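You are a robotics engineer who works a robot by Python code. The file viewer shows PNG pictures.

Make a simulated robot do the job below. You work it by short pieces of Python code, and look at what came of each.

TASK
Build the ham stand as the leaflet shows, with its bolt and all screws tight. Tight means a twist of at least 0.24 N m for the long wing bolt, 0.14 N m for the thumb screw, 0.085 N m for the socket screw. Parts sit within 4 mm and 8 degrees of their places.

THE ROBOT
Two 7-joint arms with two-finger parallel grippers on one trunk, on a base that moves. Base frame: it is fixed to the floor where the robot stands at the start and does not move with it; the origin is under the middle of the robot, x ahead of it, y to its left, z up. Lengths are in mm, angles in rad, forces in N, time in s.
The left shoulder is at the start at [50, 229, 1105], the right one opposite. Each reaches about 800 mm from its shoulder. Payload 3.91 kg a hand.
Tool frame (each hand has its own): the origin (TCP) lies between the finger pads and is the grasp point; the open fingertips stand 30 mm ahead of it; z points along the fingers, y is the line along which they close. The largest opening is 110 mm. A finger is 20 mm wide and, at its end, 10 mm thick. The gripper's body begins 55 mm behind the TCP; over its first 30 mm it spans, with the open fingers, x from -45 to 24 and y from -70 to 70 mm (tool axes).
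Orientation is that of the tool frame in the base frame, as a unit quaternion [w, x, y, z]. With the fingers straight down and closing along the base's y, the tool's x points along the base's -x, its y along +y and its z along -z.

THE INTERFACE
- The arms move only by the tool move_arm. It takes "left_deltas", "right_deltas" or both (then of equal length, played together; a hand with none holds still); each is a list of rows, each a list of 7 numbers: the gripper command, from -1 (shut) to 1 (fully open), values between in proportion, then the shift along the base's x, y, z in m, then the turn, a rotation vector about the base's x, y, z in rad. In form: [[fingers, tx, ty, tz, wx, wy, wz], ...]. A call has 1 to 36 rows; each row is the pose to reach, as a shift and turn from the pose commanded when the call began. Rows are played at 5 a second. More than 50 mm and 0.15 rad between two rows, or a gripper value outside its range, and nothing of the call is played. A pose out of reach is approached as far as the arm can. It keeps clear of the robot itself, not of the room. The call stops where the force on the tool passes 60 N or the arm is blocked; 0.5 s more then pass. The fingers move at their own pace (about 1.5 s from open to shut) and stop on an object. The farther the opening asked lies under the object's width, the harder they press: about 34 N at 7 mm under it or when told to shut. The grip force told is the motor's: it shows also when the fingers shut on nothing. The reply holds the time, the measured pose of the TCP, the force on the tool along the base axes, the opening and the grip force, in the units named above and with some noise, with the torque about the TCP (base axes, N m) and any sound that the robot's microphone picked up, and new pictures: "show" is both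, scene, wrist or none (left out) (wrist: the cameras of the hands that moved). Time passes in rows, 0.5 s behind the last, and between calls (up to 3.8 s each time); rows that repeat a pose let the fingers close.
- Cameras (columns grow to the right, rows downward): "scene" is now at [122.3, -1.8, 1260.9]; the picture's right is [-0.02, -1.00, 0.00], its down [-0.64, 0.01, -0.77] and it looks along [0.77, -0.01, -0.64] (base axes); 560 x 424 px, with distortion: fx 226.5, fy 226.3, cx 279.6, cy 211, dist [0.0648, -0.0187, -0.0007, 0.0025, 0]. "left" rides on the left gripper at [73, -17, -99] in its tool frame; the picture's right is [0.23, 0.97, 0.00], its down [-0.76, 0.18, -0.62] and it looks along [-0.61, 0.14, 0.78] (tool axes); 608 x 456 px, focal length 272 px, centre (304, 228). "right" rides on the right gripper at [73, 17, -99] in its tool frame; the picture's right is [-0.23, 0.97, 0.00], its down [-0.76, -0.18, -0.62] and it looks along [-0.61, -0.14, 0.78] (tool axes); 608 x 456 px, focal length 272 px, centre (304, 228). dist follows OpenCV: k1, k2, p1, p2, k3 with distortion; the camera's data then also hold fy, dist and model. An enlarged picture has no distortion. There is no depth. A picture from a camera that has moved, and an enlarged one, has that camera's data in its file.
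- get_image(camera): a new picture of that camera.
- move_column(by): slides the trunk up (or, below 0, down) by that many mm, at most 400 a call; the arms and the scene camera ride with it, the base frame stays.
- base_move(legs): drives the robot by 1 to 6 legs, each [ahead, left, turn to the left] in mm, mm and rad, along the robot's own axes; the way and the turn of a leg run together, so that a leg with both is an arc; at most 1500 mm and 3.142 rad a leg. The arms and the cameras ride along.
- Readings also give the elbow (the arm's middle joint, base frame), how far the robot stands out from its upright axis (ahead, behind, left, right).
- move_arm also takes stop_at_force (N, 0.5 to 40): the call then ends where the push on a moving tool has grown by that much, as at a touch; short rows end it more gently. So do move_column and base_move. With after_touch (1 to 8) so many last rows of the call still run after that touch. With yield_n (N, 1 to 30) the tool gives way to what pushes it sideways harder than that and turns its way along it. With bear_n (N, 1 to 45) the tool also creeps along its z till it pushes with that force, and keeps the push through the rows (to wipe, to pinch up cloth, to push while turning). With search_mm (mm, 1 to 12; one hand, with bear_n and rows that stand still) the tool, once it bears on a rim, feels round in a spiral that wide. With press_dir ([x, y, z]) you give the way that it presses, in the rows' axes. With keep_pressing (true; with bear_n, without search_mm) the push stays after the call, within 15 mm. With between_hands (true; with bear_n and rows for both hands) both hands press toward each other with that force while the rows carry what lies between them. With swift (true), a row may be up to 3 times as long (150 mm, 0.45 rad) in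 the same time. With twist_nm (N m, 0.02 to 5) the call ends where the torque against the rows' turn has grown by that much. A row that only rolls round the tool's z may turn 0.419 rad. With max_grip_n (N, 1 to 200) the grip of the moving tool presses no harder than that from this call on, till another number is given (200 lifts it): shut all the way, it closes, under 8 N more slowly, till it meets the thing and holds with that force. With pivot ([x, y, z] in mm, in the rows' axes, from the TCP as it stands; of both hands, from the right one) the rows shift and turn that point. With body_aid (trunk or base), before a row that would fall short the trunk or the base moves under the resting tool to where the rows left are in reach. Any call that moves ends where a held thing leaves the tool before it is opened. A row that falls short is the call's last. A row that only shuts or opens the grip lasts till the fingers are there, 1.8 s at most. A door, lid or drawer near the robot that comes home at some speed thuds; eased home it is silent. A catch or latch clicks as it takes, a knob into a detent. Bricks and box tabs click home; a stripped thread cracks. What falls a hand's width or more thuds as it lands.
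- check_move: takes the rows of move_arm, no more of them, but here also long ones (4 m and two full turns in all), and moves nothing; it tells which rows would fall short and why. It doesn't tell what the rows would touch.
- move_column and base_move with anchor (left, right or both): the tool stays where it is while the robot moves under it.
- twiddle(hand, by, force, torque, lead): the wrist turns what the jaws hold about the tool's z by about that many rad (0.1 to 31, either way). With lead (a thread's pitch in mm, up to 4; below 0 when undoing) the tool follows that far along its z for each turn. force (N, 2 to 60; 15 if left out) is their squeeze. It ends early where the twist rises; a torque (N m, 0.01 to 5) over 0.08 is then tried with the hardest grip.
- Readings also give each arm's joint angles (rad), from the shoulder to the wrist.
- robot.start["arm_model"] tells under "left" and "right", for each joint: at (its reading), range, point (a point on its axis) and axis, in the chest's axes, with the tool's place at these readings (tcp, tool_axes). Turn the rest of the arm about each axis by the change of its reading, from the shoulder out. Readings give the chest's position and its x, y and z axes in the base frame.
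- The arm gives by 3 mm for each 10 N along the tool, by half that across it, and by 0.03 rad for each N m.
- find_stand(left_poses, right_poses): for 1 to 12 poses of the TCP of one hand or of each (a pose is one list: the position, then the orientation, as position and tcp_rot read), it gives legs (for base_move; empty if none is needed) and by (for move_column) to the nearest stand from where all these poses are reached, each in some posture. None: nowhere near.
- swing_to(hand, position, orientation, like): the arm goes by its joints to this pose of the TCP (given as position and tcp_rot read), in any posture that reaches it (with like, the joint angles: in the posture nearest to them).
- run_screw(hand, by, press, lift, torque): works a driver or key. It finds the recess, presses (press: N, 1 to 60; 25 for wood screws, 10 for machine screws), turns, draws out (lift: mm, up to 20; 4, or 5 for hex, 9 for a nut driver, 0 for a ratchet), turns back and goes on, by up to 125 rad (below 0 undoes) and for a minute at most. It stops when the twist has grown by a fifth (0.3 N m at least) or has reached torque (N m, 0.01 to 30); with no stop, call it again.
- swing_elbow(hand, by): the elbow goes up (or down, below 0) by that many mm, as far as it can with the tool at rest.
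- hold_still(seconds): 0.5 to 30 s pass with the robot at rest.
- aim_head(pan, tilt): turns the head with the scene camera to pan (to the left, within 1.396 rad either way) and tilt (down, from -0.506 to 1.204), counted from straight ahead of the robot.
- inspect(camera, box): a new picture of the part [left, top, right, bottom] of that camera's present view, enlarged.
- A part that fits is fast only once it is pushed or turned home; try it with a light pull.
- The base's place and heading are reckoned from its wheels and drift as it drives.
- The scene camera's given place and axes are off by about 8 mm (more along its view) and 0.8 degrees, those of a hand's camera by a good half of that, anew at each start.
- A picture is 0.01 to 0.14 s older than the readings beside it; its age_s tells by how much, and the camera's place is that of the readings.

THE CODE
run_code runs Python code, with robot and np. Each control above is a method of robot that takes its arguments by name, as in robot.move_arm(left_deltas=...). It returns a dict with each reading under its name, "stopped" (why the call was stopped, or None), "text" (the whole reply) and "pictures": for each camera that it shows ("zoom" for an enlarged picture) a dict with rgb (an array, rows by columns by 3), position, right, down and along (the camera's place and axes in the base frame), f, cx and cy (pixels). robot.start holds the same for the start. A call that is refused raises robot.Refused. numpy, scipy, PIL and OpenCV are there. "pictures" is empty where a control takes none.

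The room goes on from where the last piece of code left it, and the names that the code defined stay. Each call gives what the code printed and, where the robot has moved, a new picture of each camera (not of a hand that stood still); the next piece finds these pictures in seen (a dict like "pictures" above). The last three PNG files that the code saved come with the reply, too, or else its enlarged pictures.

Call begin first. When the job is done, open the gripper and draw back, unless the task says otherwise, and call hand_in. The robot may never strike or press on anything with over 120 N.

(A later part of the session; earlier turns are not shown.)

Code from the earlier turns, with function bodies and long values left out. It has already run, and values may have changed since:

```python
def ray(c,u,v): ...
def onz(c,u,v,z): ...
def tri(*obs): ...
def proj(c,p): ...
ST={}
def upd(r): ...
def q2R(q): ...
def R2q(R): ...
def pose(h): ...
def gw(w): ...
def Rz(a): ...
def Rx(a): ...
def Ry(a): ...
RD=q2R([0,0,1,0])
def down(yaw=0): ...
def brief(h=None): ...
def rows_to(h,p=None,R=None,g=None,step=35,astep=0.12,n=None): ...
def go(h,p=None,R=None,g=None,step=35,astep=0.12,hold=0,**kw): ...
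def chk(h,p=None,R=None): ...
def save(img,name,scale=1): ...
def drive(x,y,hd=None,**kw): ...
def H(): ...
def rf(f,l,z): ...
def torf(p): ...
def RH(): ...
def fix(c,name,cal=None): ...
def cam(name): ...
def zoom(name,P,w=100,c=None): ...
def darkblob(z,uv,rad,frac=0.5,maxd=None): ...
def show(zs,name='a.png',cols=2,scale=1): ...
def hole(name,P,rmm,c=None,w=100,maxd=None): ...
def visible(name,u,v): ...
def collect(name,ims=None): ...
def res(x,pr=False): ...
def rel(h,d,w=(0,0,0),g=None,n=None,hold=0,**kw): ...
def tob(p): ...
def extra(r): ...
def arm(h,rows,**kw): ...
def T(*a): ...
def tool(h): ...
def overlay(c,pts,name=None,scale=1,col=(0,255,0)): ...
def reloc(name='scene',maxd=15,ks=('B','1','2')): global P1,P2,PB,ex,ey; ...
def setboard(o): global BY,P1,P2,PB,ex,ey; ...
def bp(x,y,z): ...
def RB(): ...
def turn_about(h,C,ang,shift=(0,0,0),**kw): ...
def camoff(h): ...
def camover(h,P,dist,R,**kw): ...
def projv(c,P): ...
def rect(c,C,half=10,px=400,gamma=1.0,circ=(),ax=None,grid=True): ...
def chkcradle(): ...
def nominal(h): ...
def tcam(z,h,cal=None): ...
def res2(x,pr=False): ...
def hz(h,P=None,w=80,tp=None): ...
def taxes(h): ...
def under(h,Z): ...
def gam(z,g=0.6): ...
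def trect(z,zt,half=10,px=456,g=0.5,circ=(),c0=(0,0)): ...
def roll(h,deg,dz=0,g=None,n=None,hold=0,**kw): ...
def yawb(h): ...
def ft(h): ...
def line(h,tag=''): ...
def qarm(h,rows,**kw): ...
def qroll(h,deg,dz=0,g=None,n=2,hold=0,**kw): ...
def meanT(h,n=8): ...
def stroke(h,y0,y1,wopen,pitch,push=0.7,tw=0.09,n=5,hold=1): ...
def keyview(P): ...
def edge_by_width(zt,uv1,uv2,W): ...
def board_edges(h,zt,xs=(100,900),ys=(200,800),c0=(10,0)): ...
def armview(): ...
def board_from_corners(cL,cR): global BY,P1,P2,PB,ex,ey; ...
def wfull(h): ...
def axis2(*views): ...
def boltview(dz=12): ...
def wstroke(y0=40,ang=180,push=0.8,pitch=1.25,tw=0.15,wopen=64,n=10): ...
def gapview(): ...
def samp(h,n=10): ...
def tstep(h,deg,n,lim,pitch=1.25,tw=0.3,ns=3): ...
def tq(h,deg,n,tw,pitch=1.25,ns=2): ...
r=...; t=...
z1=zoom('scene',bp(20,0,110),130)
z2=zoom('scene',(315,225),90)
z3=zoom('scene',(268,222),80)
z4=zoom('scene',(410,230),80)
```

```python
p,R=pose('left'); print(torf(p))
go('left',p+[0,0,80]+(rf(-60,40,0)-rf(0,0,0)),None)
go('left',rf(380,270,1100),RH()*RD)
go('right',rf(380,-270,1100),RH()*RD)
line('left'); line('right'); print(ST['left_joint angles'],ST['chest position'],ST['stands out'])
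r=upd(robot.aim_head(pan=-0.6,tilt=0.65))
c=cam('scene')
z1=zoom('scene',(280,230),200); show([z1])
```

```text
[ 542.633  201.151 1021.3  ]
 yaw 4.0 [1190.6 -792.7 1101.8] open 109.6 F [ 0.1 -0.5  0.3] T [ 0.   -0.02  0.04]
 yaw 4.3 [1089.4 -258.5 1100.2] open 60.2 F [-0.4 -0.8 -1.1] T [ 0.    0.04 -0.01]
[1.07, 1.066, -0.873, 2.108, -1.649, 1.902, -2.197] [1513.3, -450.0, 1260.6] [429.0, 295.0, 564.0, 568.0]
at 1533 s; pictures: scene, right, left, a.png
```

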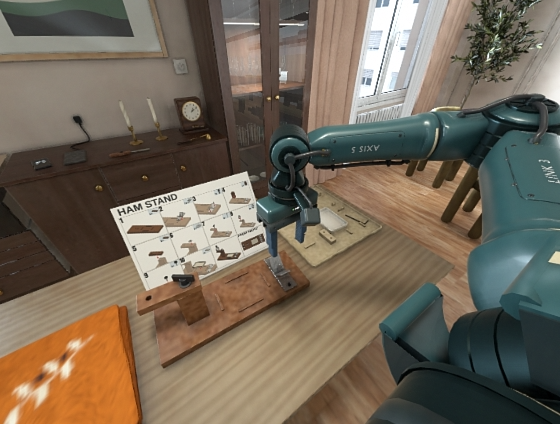

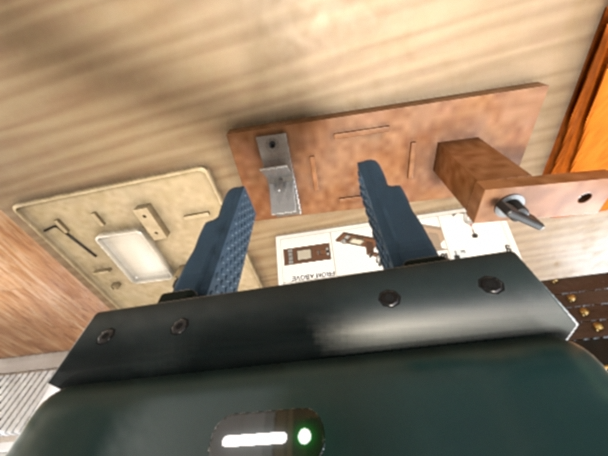

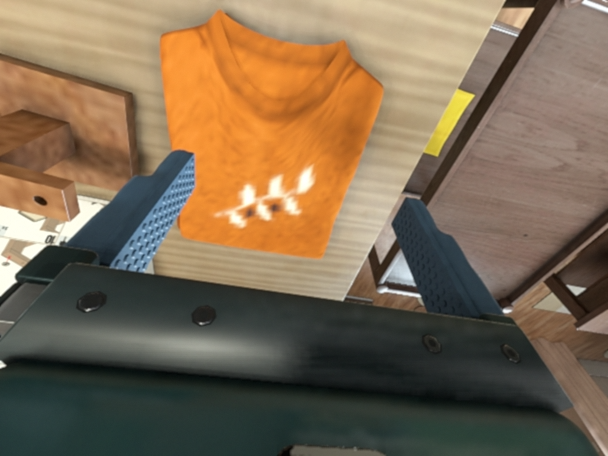

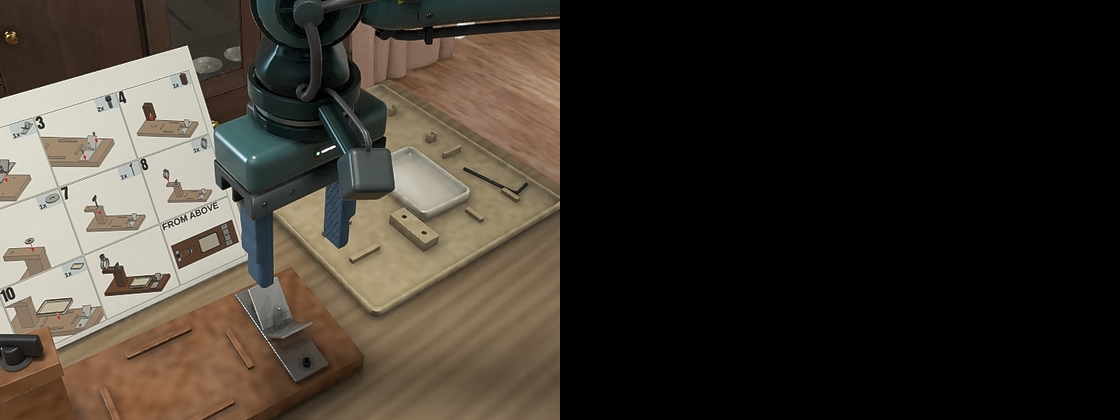

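```python
OD_long=list(ST['robot x, y, heading'])
r=upd(robot.aim_head(pan=-0.9,tilt=0.7))
r=upd(robot.base_move(legs=[[-100,0,0],[0,-700,0]])); print(r['stopped'],ST['robot x, y, heading'])
c1=cam('scene')
r=upd(robot.aim_head(pan=0,tilt=0.7)); c=cam('scene'); show([c1,c])
```

```text
None [1474.8, 269.4, -2.944]
at 1543 s; pictures: scene, right, left, a.png
```

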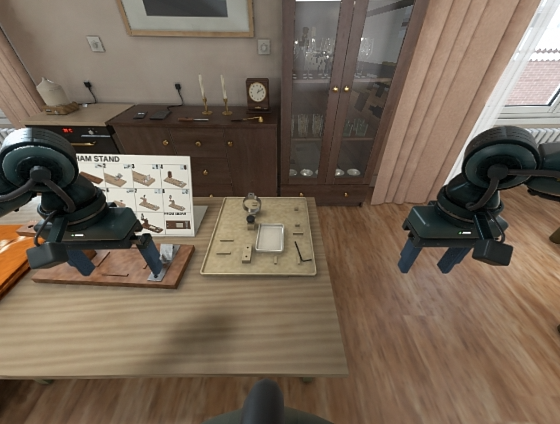

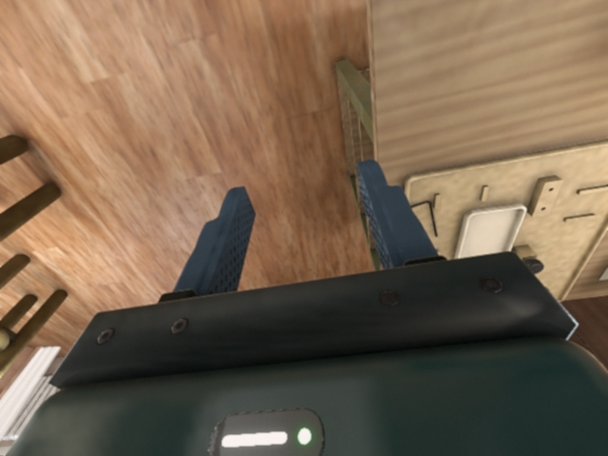

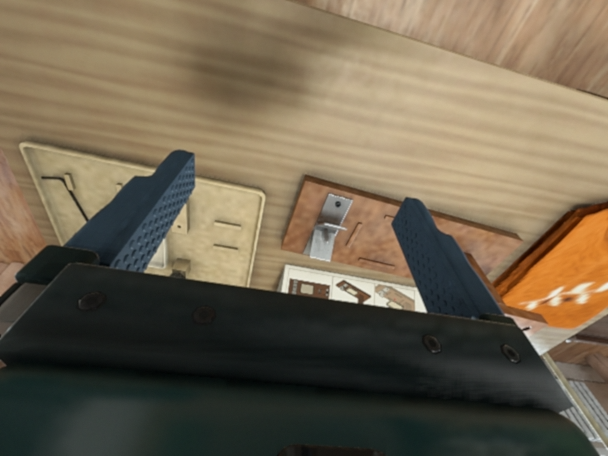

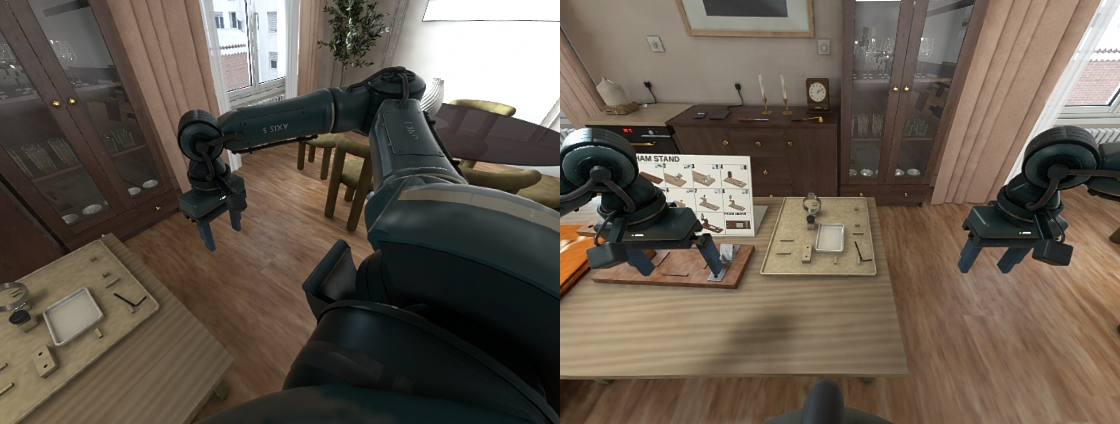

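```python
for nm,uv,z in [('near corner',(347,374),781),('far corner',(315,197),781),('edge left',(0,378),781),('cab floor R',(365,205),0),('curtain',(420,205),0),('ring',(251,203),850),('screw',(251,219),826)]:
    print(nm,torf(onz(c,*uv,z)))
for nm,uv in [('chair leg',(330,215)),('chair leg2',(352,228)),('chair3',(298,170))]:
    print(nm,torf(onz(c1,*uv,0)))
z1=zoom('scene',(252,212),50); z2=zoom('scene',(268,238),60); show([z1,z2])
```

```text
near corner [ 293.183 -163.294  781.   ]
far corner [ 988.815 -179.295  781.   ]
edge left [295.671 635.091 781.   ]
cab floor R [1903.127 -868.838    0.   ]
curtain [ 1897.796 -1396.829     0.   ]
ring [856.337 107.058 850.   ]
screw [784.789 102.582 826.   ]
chair leg [  708.508 -1661.875     0.   ]
chair leg2 [  470.867 -1623.875     0.   ]
chair3 [ 1430.562 -2177.018     0.   ]
at 1543 s; pictures: a.png
```

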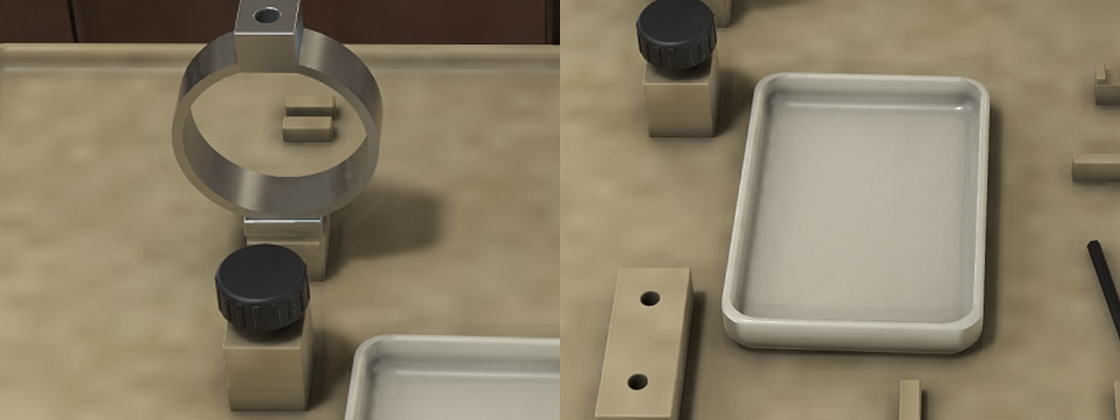

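```python
r=upd(robot.base_move(legs=[[0,-630,0],[0,0,float(np.pi/2+0.02)],[0,-610,0]])); print(r['stopped'],ST['robot x, y, heading'])
c=cam('scene'); show([c],cols=1,scale=2)
```

```text
None [750.2, 790.7, -1.402]
at 1559 s; pictures: scene, right, left, a.png
```

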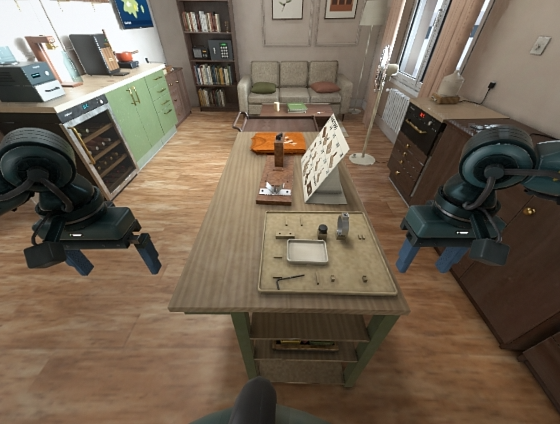

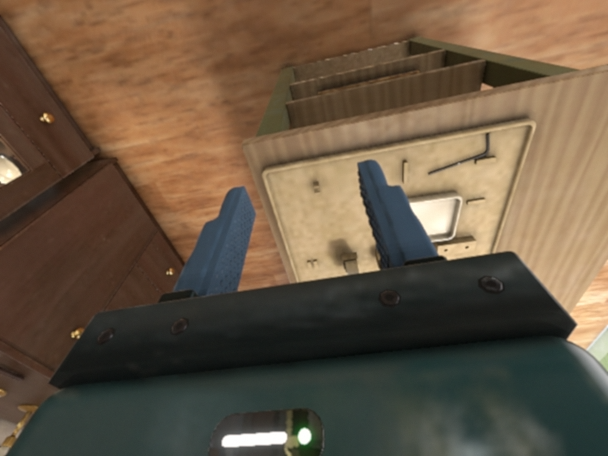

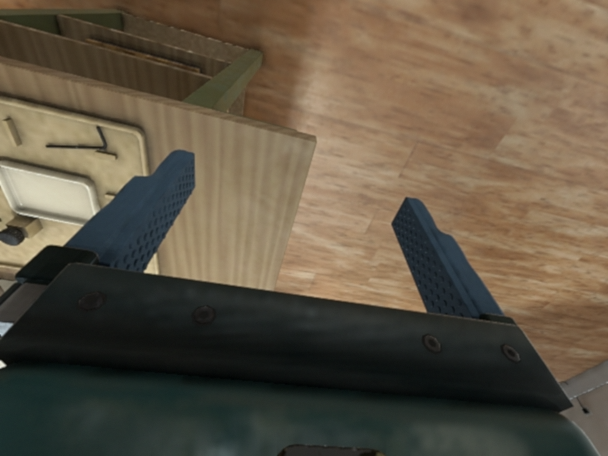

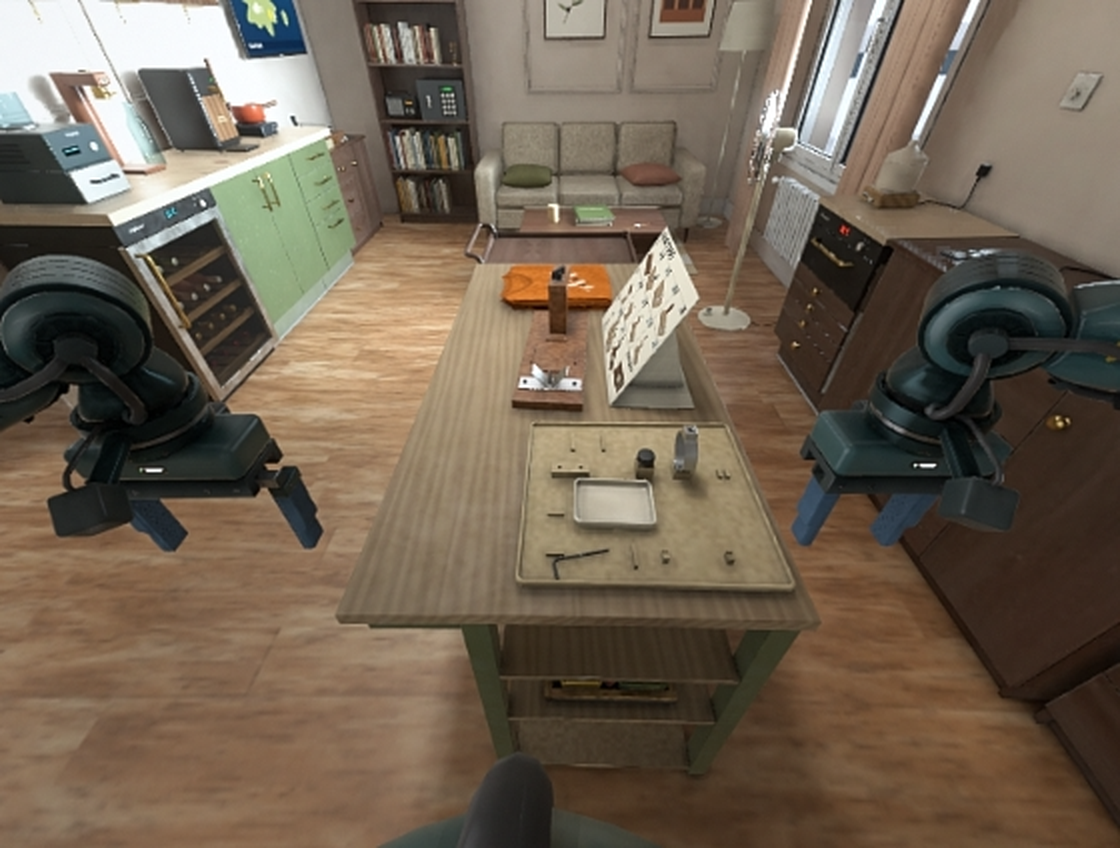

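```python
for nm,uv,z in [('L corner',(338,615),781),('R corner',(819,622),781),('sideb floor',(1003,698),0),('sideb floor2',(900,540),0),('cab floor',(1037,720),0),('ring top',(690,430),897),('screw',(646,454),826)]:
    print(nm,torf(onz(c,uv[0]/2,uv[1]/2,z)))
```

```text
L corner [456.403 310.212 781.   ]
R corner [ 445.014 -376.946  781.   ]
sideb floor [  632.156 -1222.38      0.   ]
sideb floor2 [ 1143.387 -1246.051     0.   ]
cab floor [  580.221 -1271.247     0.   ]
ring top [ 726.907 -240.931  897.   ]
screw [ 739.866 -174.729  826.   ]
at 1559 s; pictures: none, as the robot has not moved
```

```python
r=upd(robot.base_move(legs=[[147,0,0]])); print(r['stopped'],ST['robot x, y, heading'])
r=upd(robot.aim_head(pan=-0.25,tilt=0.75))
c=cam('scene')
PS=rf(593,-175,826); PR=rf(580,-241,897)
zs=zoom('scene',(PS+PR)/2-[0,0,15],70); show([zs])
chk('right',PS+[0,0,18],RH()*RD)
```

```text
None [774.6, 646.9, -1.399]
every row is in reach
at 1562 s; pictures: scene, right, left, a.png
```

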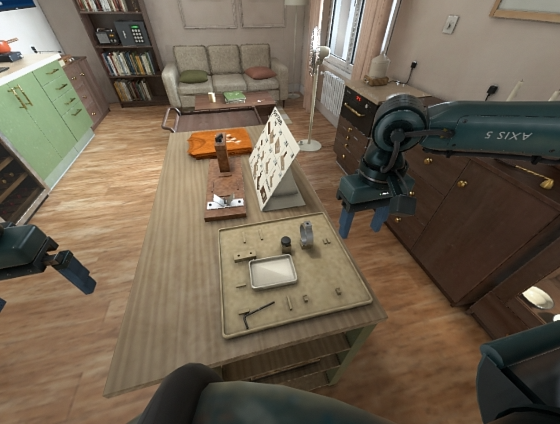

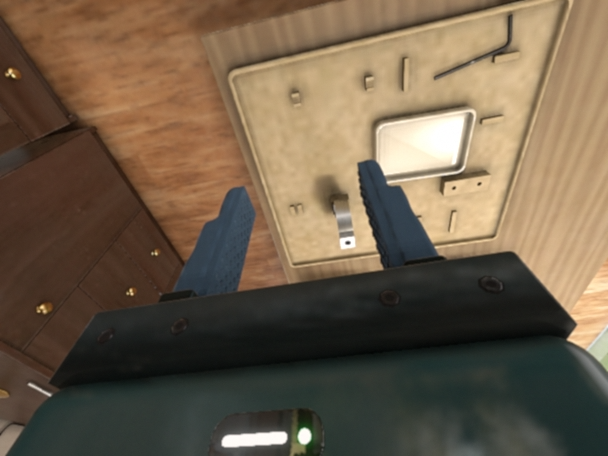

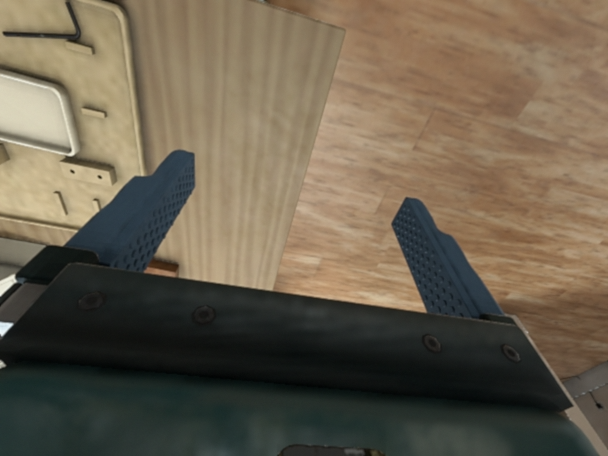

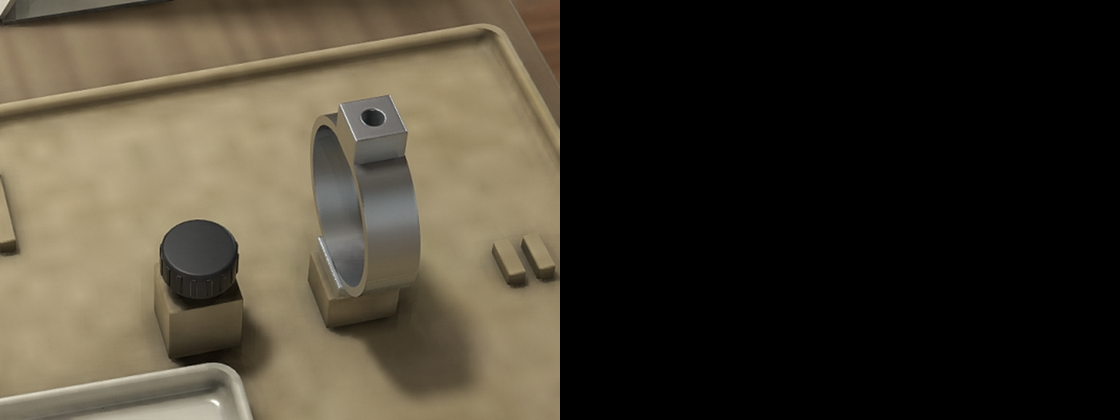

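```python
PS=onz(zs,199,245,826); PR=onz(zs,373,117,897); print(torf(PS),torf(PR))
RS=RH()*Rz(-90)*RD
go('right',rf(520,-200,1060),RS,g=gw(50))
go('right',np.r_[PS[:2],960],RS)
go('right',np.r_[PS[:2],900],RS,hold=1)
line('right'); print(ST['right_joint angles'],ST['chest position'])
zr=hz('right',PS,120); zs=zoom('scene',(PS+PR)/2-[0,0,15],70)
show([zr,zs])
```

```text
[ 593.233 -176.429  826.   ] [ 582.359 -243.917  897.   ]
 yaw 2.8 [700.3  30.5 899.2] open 50.2 F [1.3 0.1 0.7] T [-0.02  0.   -0.01]
[1.421, 0.302, -1.958, 0.855, -1.391, 1.15, -1.025] [774.0, 646.4, 1259.8]
at 1567 s; pictures: scene, right, a.png
```

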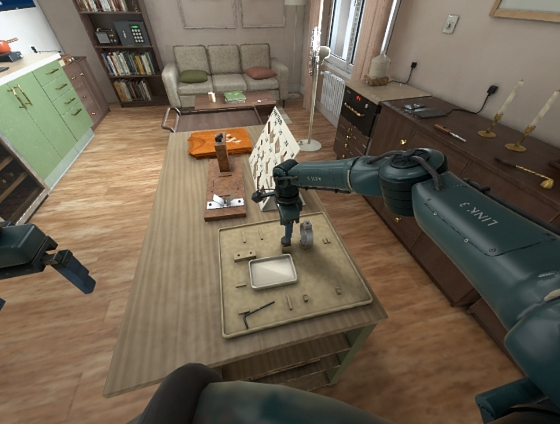

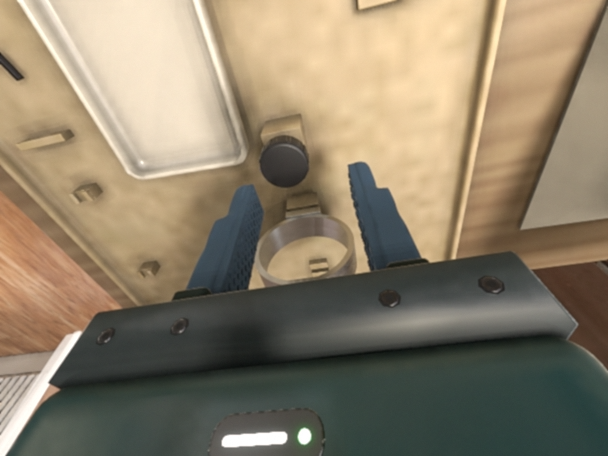

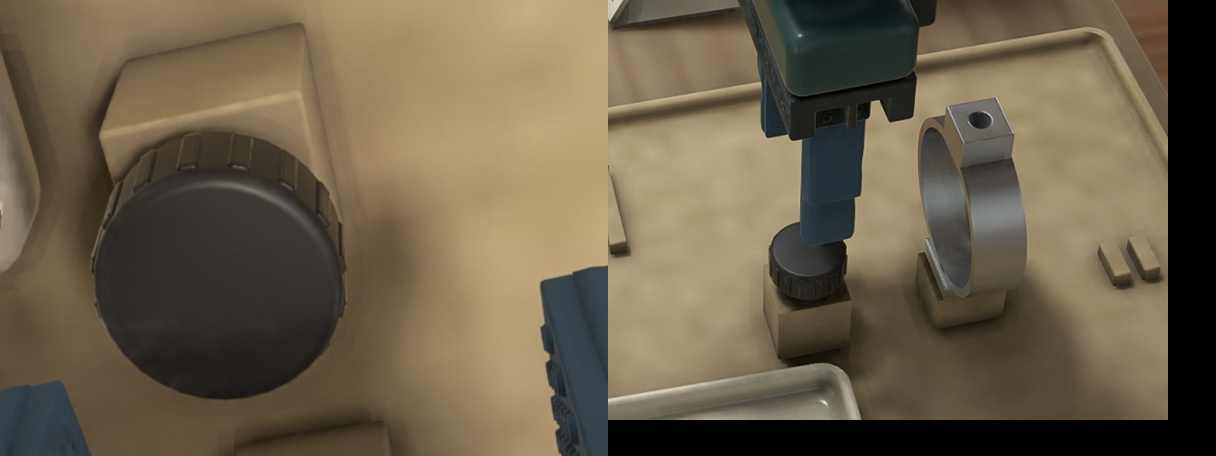

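```python
P,e=tri((zr,219,285),(zs,199,247)); print(torf(P),e)
zr_a=zr
p,R=pose('right')
go('right',np.r_[P[:2],P[2]+38],RS,hold=1); line('right')
zr=hz('right',P,140); zs=zoom('scene',P,50); p,R=pose('right')
show([trect(zr,p[2]-P[2],30,456,0.6,circ=[(0,0,15)]),zs,zr])
```

```text
[ 582.438 -173.837  839.731] [1.323 1.323]
 yaw 2.8 [702.3  43.6 878.8] open 50.2 F [0.4 0.3 0.3] T [-0.02  0.    0.02]
at 1568 s; pictures: scene, right, a.png
```

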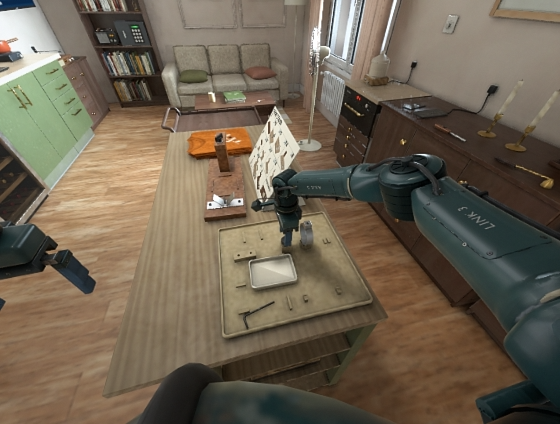

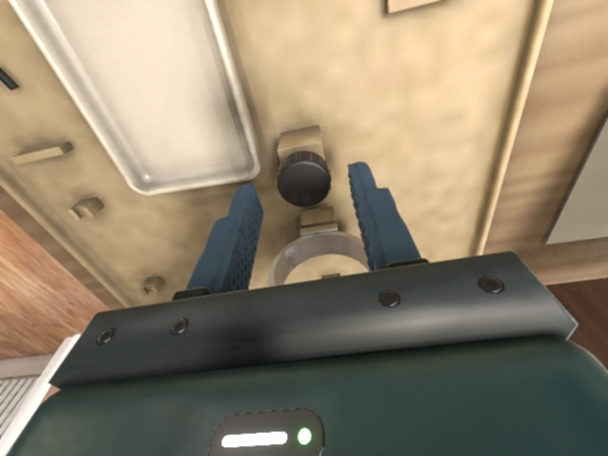

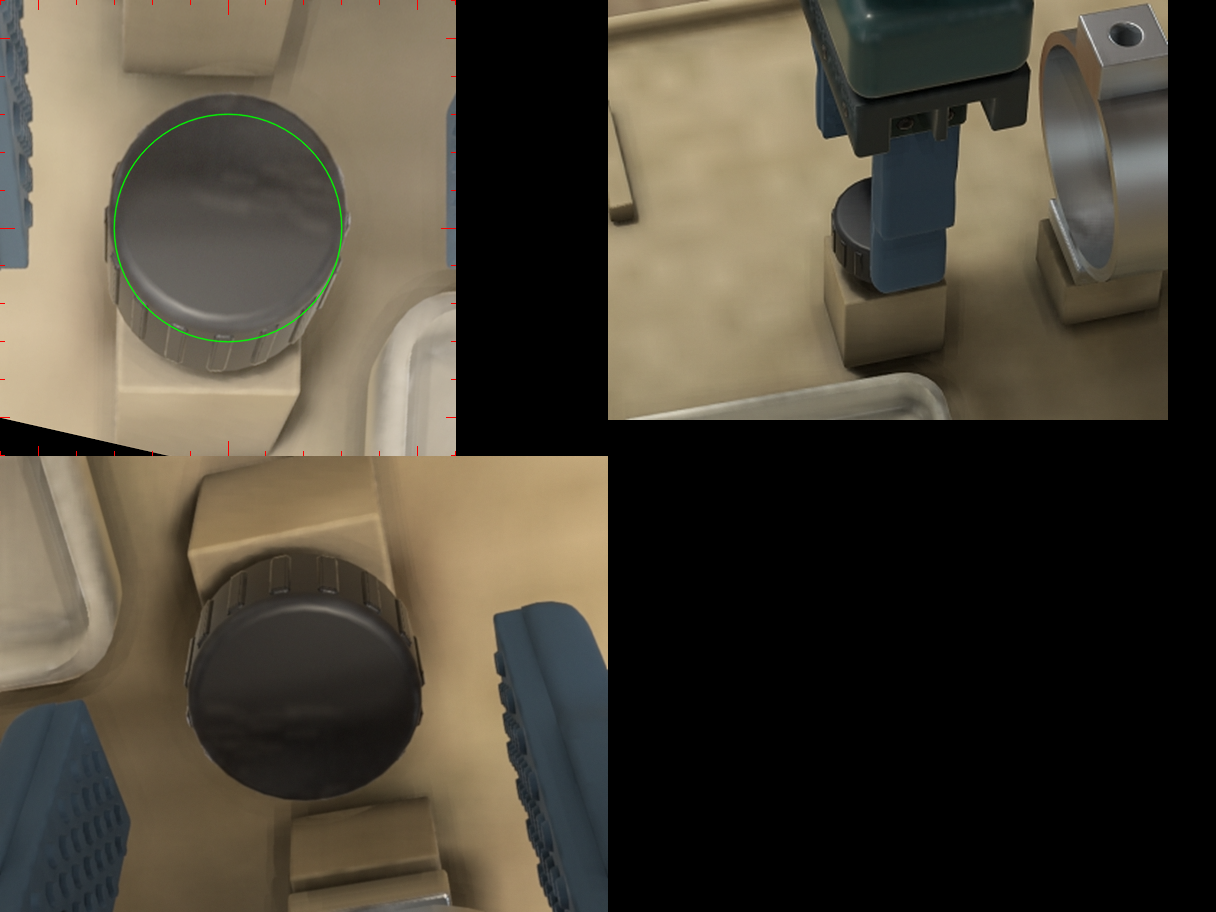

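```python
zr1=zr; im1=trect(zr1,39,30,456,0.6,circ=[(0,0,15)])
roll('right',90,hold=1); line('right')
zr2=hz('right',P,140)
show([im1,trect(zr2,39,30,456,0.6,circ=[(0,0,15)])])
```

```text
yaw 92.8 [703.5  43.8 878.6] open 50.2 F [-0.1  1.  -1.3] T [ 0.   -0.02  0.01]
at 1570 s; pictures: scene, right, a.png
```

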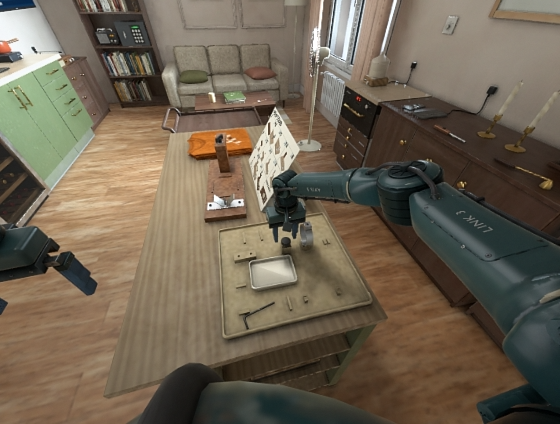

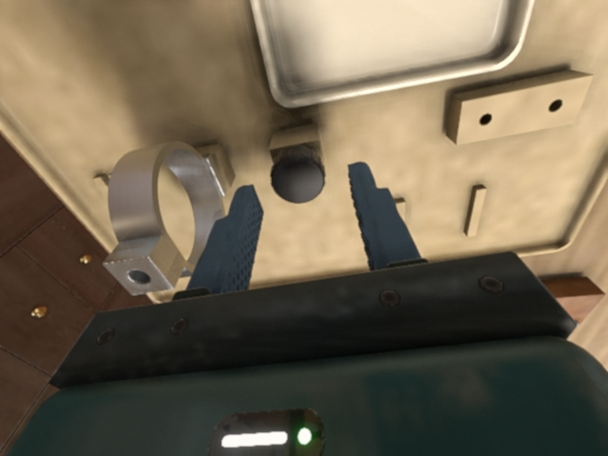

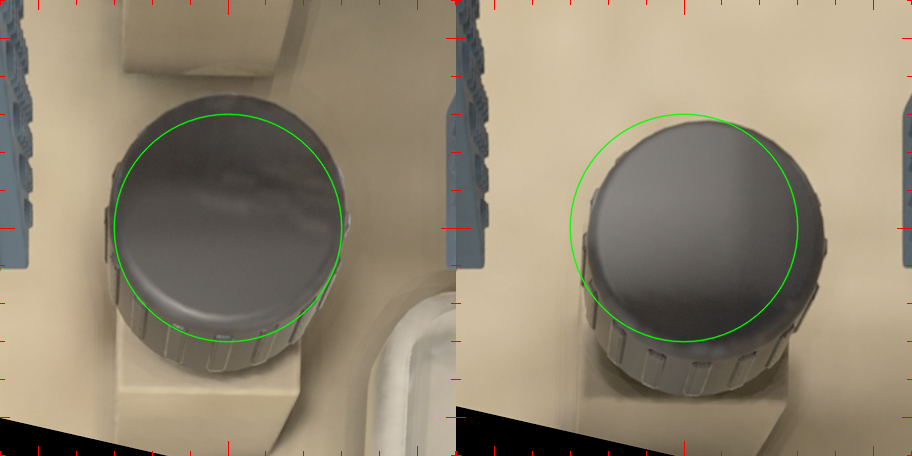

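```python
roll('right',-90,hold=1)
a,b=taxes('right'); rel('right',0.35*a+3.05*b,n=1,hold=1)
p,R=pose('right'); r=rel('right',[0,0,855.3-p[2]],n=4,hold=1,stop_at_force=4); line('right')
zr=hz('right',tp=[0,0,18],w=140); zs=zoom('scene',P,50); p,R=pose('right')
show([trect(zr,p[2]-837.8,30,456,0.6,circ=[(0,0,15.8)]),zs])
```

```text
yaw 2.6 [701.1  42.3 856.7] open 50.2 F [ 0.6 -0.4 -0.5] T [0.   0.   0.01]
at 1574 s; pictures: scene, right, a.png
```

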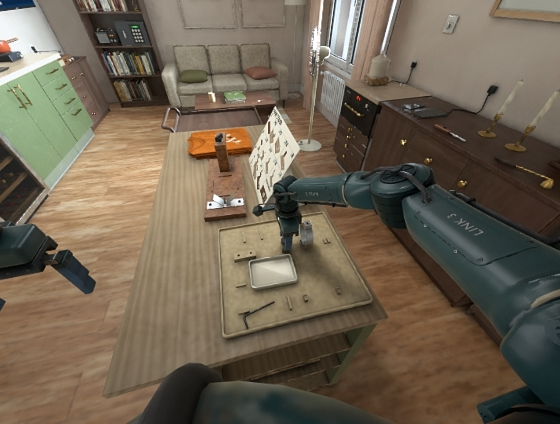

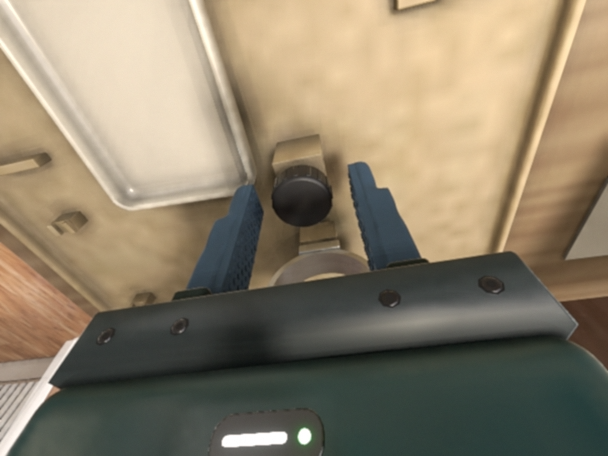

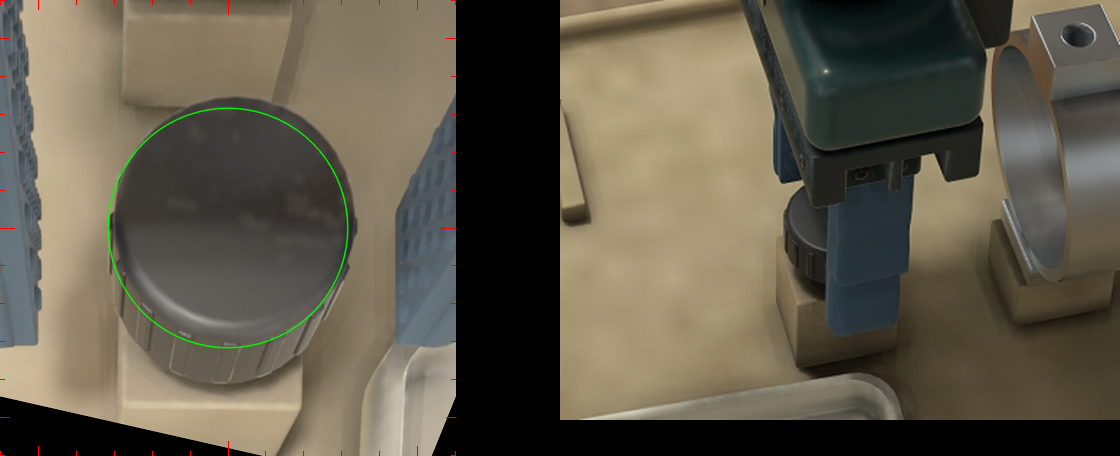

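```python
a,b=taxes('right'); rel('right',0.7*a+0.7*b,n=1,hold=1)
qroll('right',0,0,g=-1,n=1,hold=3); line('right')
zr0=hz('right',tp=[0,0,18],w=140)
r=rel('right',[0,0,12],n=4,hold=1,stop_at_force=8); line('right')
if not r['stopped']: r=rel('right',[0,0,50],n=6,hold=1,stop_at_force=8); line('right')
zr=hz('right',tp=[0,0,18],w=140); zs=zoom('scene',P+[0,0,35],50); p,R=pose('right')
show([trect(zr0,18,30,456,0.6,circ=[(0,0,15.8)]),trect(zr,18,30,456,0.6,circ=[(0,0,15.8)]),zs])
```

```text
yaw 2.6 [700.6  43.2 856.2] open 30.4 F [-0.6 -0.3  0.2] T [0.04 0.   0.  ]
 yaw 2.6 [699.7  43.4 868.2] open 30.4 F [-1.1 -0.9 -0.2] T [ 0.   -0.01  0.  ]
 yaw 2.6 [699.6  44.5 918.4] open 30.4 F [ 0.5 -0.2  0.1] T [ 0.    0.01 -0.01]
at 1580 s; pictures: scene, right, a.png
```

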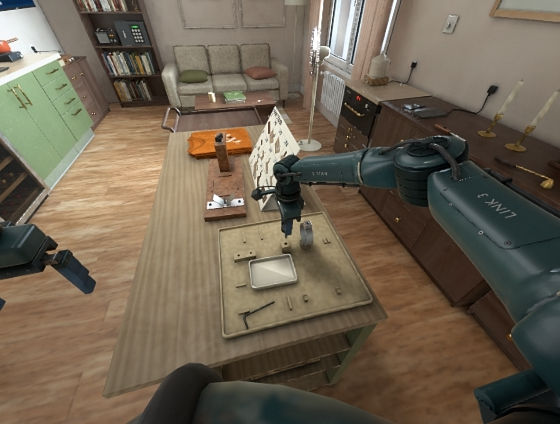

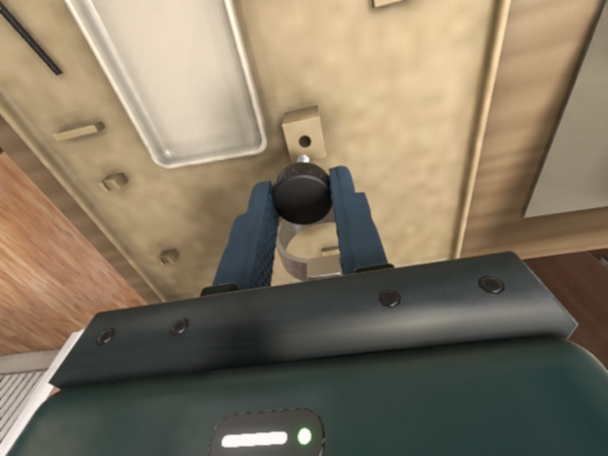

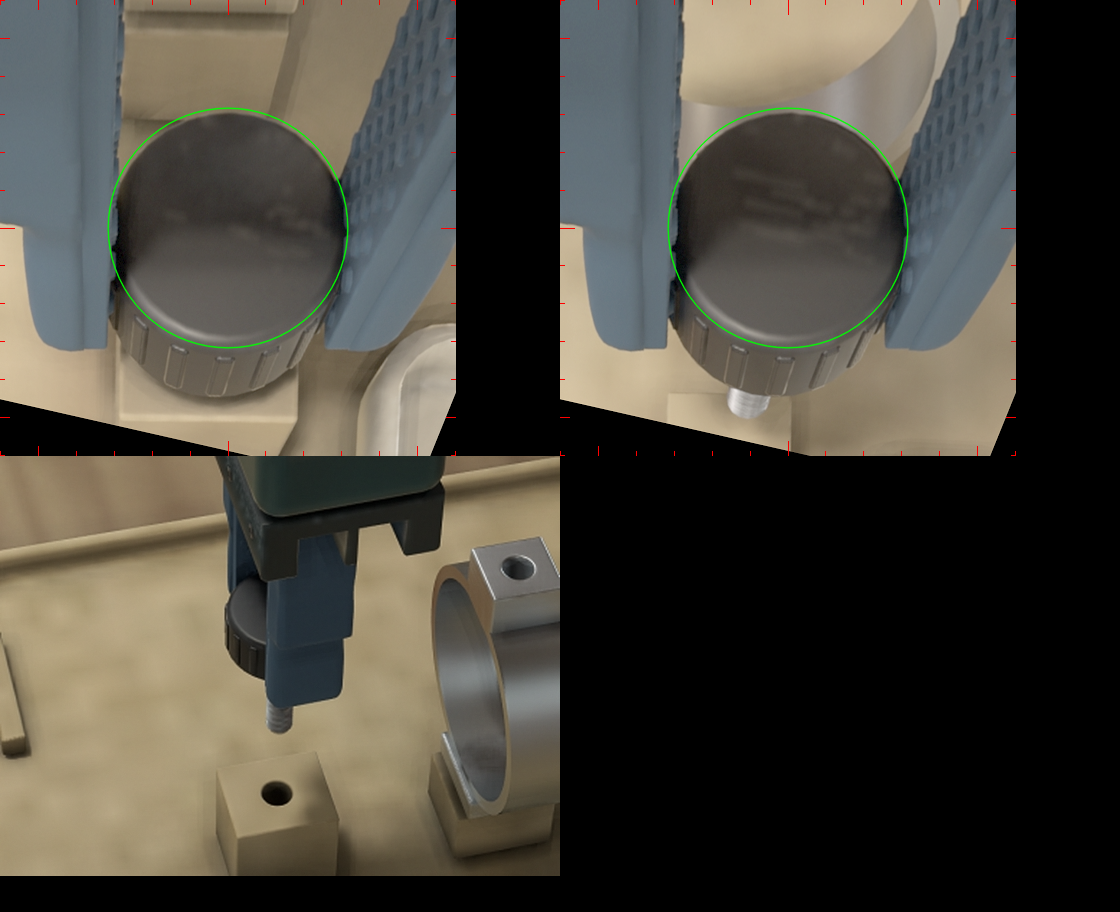

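```python
rel('right',[0,0,110],n=4)
go('right',rf(400,-250,1120),RH()*RD); line('right'); print(ST['stands out'])
r=upd(robot.base_move(legs=[[-25,0,0],[0,-360,0]])); print(r['stopped'],ST['robot x, y, heading'])
r=upd(robot.aim_head(pan=0.2,tilt=0.75))
c=cam('scene'); show([c],cols=1,scale=2); line('right')
```

```text
yaw 93.2 [ 598.5  209.6 1118.8] open 30.4 F [-0.4 -1.1  0.3] T [0.02 0.01 0.02]
[447.0, 295.0, 565.0, 552.0]
None [409.2, 608.9, -1.4]
 yaw 92.7 [ 234.   174.1 1120.2] open 30.4 F [-0.1 -0.6 -1.1] T [ 0.02 -0.04 -0.02]
at 1590 s; pictures: scene, right, left, a.png
```

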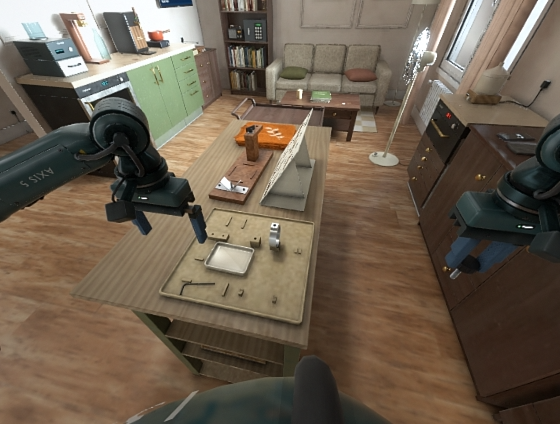

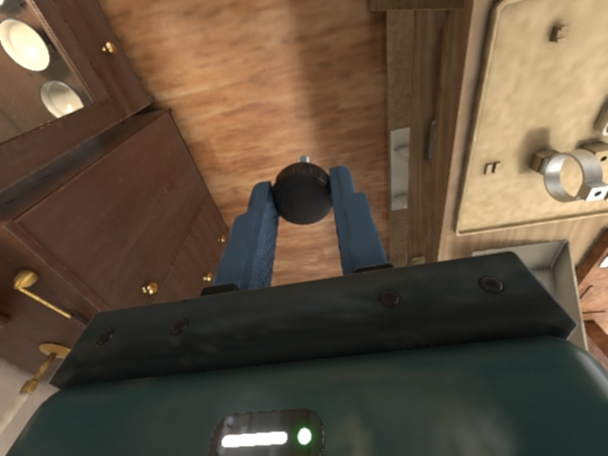

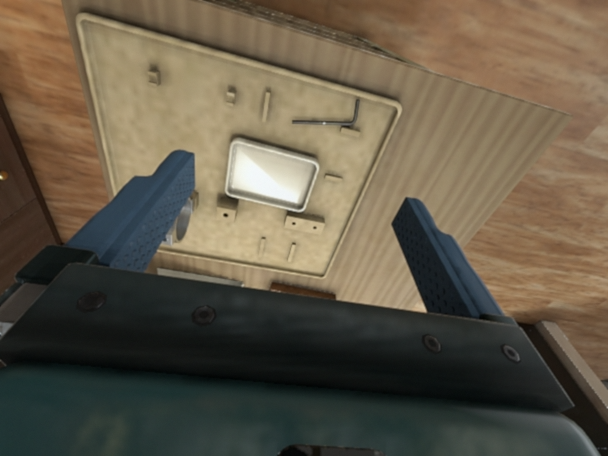

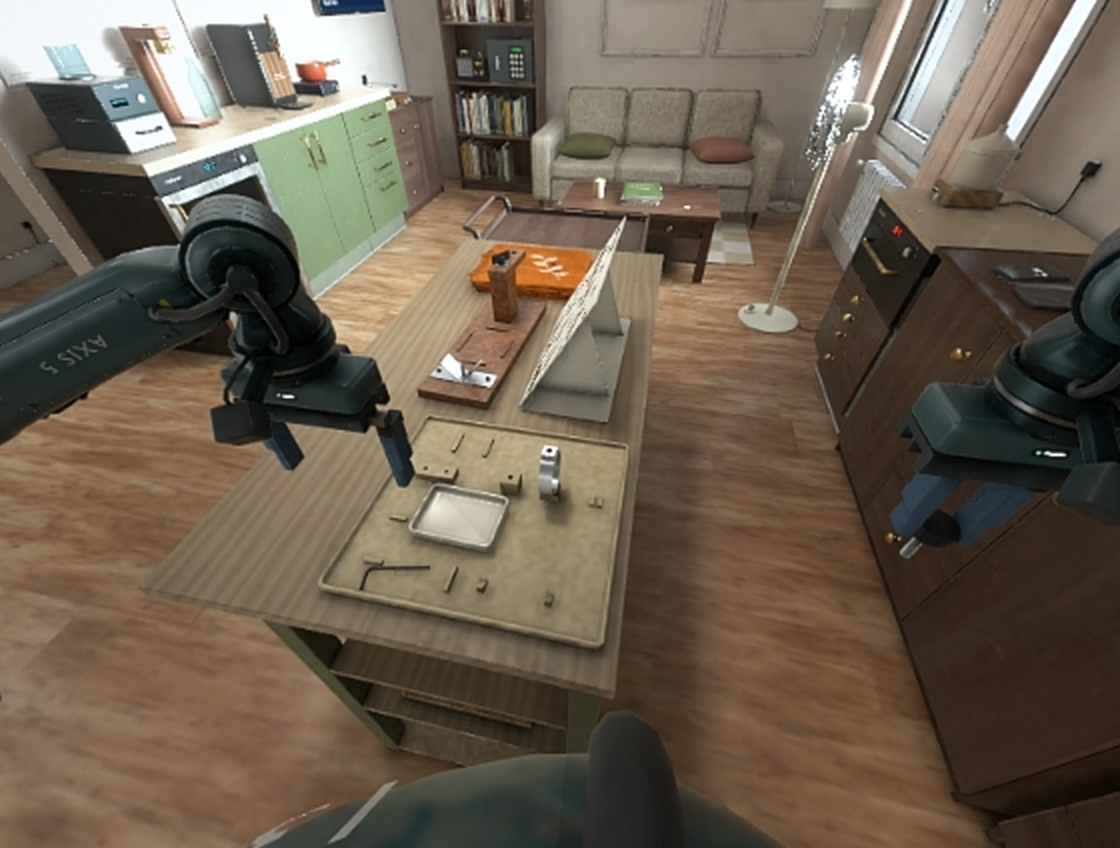

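```python
PR=onz(c,275,226,900); print(torf(PR))
zs=zoom('scene',PR-[0,0,40],55)
RL=RH()*RD
chk('left',PR+[0,0,0],RL)
go('left',PR+[0,0,150],RL,g=gw(50))
go('left',PR+[0,0,65],RL,hold=1); line('left')
zl=hz('left',PR,130); zs=zoom('scene',PR-[0,0,40],55); show([zl,zs])
```

```text
[599.464 120.906 900.   ]
every row is in reach
 yaw 92.7 [629.7  36.4 963.8] open 50.0 F [-0.4 -0.5  0.5] T [-0.02  0.03  0.01]
at 1593 s; pictures: scene, left, a.png
```

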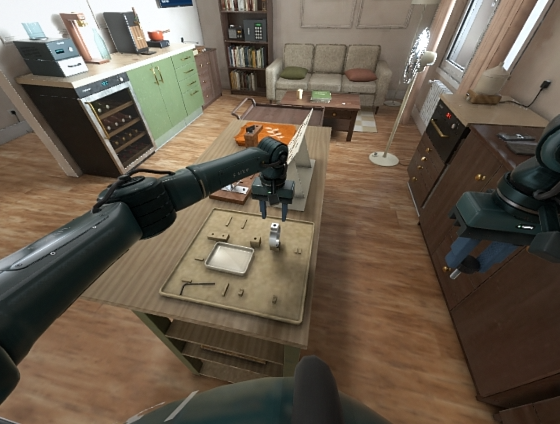

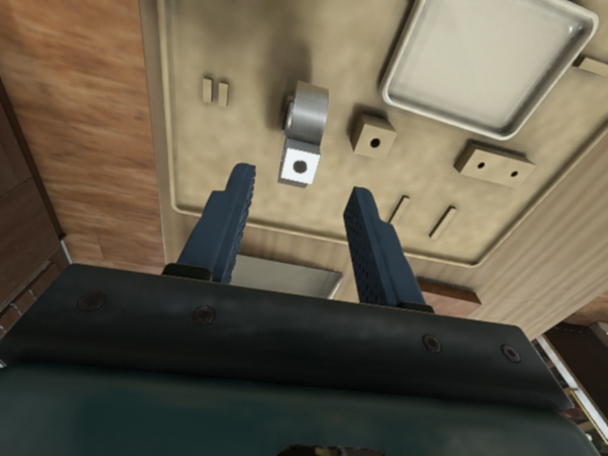

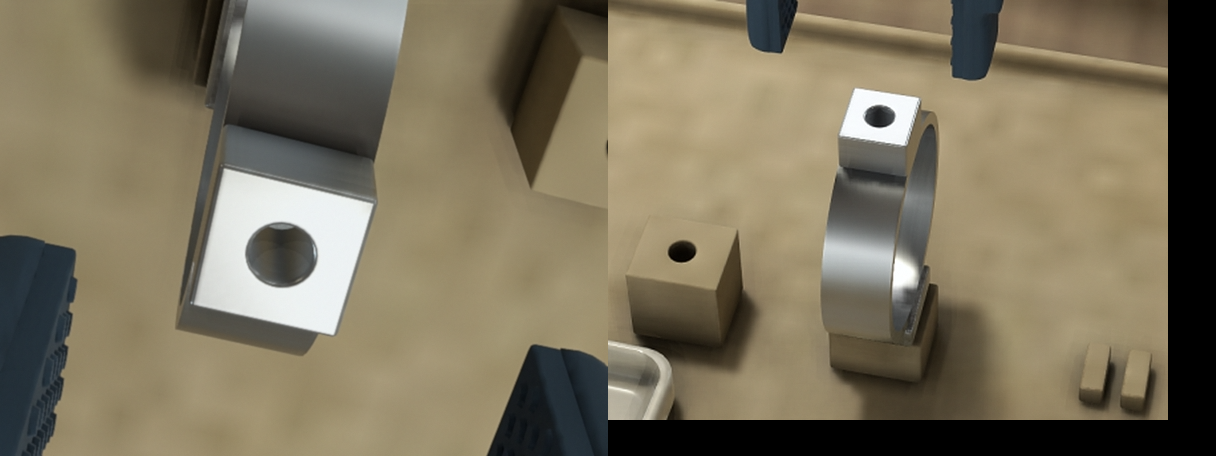

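```python
P,e=tri((zl,282,255),(zs,271,117)); print(torf(P),e)
zl1=zl
roll('left',90,hold=1); line('left')
zl2=hz('left',P,130)
P2_,e=None,None
zt=963.8-P[2]
show([trect(zl1,zt,20,480,1.0,circ=[(0,0,5)]),trect(zl2,zt,20,480,1.0,circ=[(0,0,5)])]); print(zt)
```

```text
[604.114 121.183 898.532] [2.193 2.193]
 yaw -176.8 [630.6  37.2 965.9] open 50.0 F [0.8 1.  0.3] T [-0.04  0.01  0.02]
65.26767168763206
at 1595 s; pictures: scene, left, a.png
```

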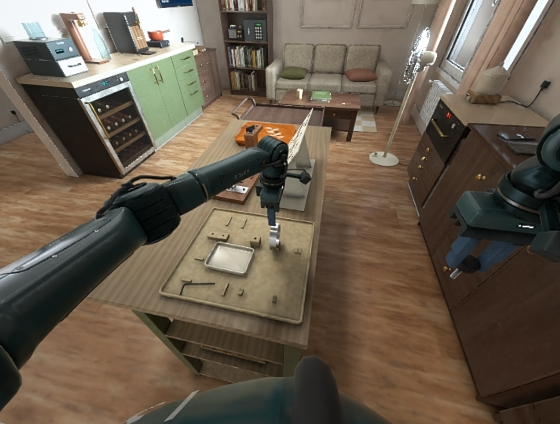

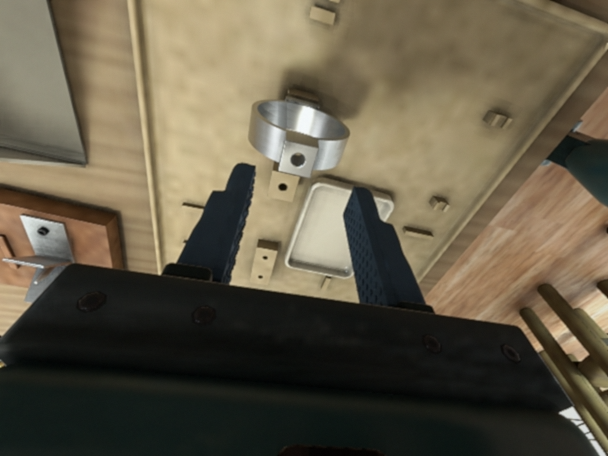

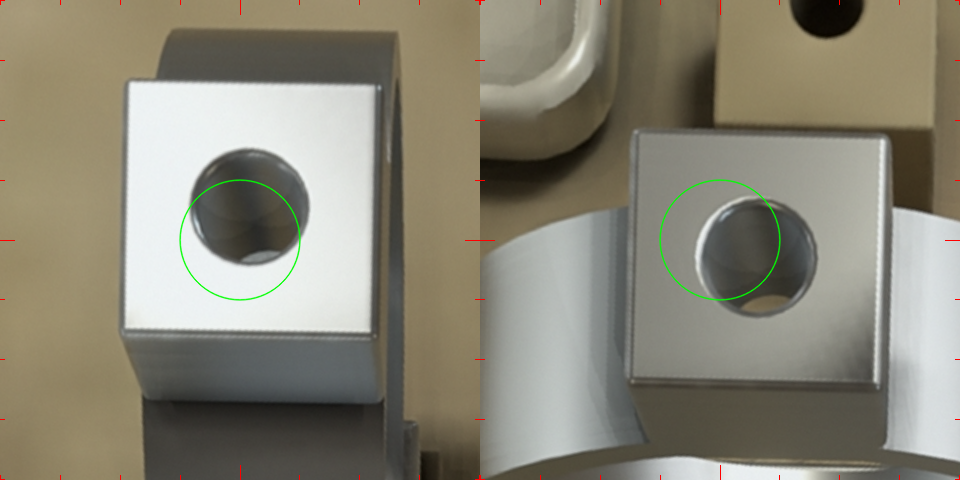

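```python
roll('left',-91,hold=1)
a,b=taxes('left'); rel('left',0.65*a+3.15*b,n=1,hold=1)
p,R=pose('left'); r=rel('left',[0,0,930-p[2]],n=2); 
r=rel('left',[0,0,-20],n=3,hold=1,stop_at_force=4); line('left')
zl=hz('left',tp=[0,0,12],w=140); zs=zoom('scene',PR-[0,0,40],55); p,R=pose('left')
show([trect(zl,p[2]-897.8,20,456,1.0,circ=[(0,0,5)]),zs])
```

```text
yaw 91.8 [628.8  33.3 911.1] open 50.0 F [-0.3  0.1 -0.8] T [-0.02 -0.02  0.02]
at 1600 s; pictures: scene, left, a.png
```

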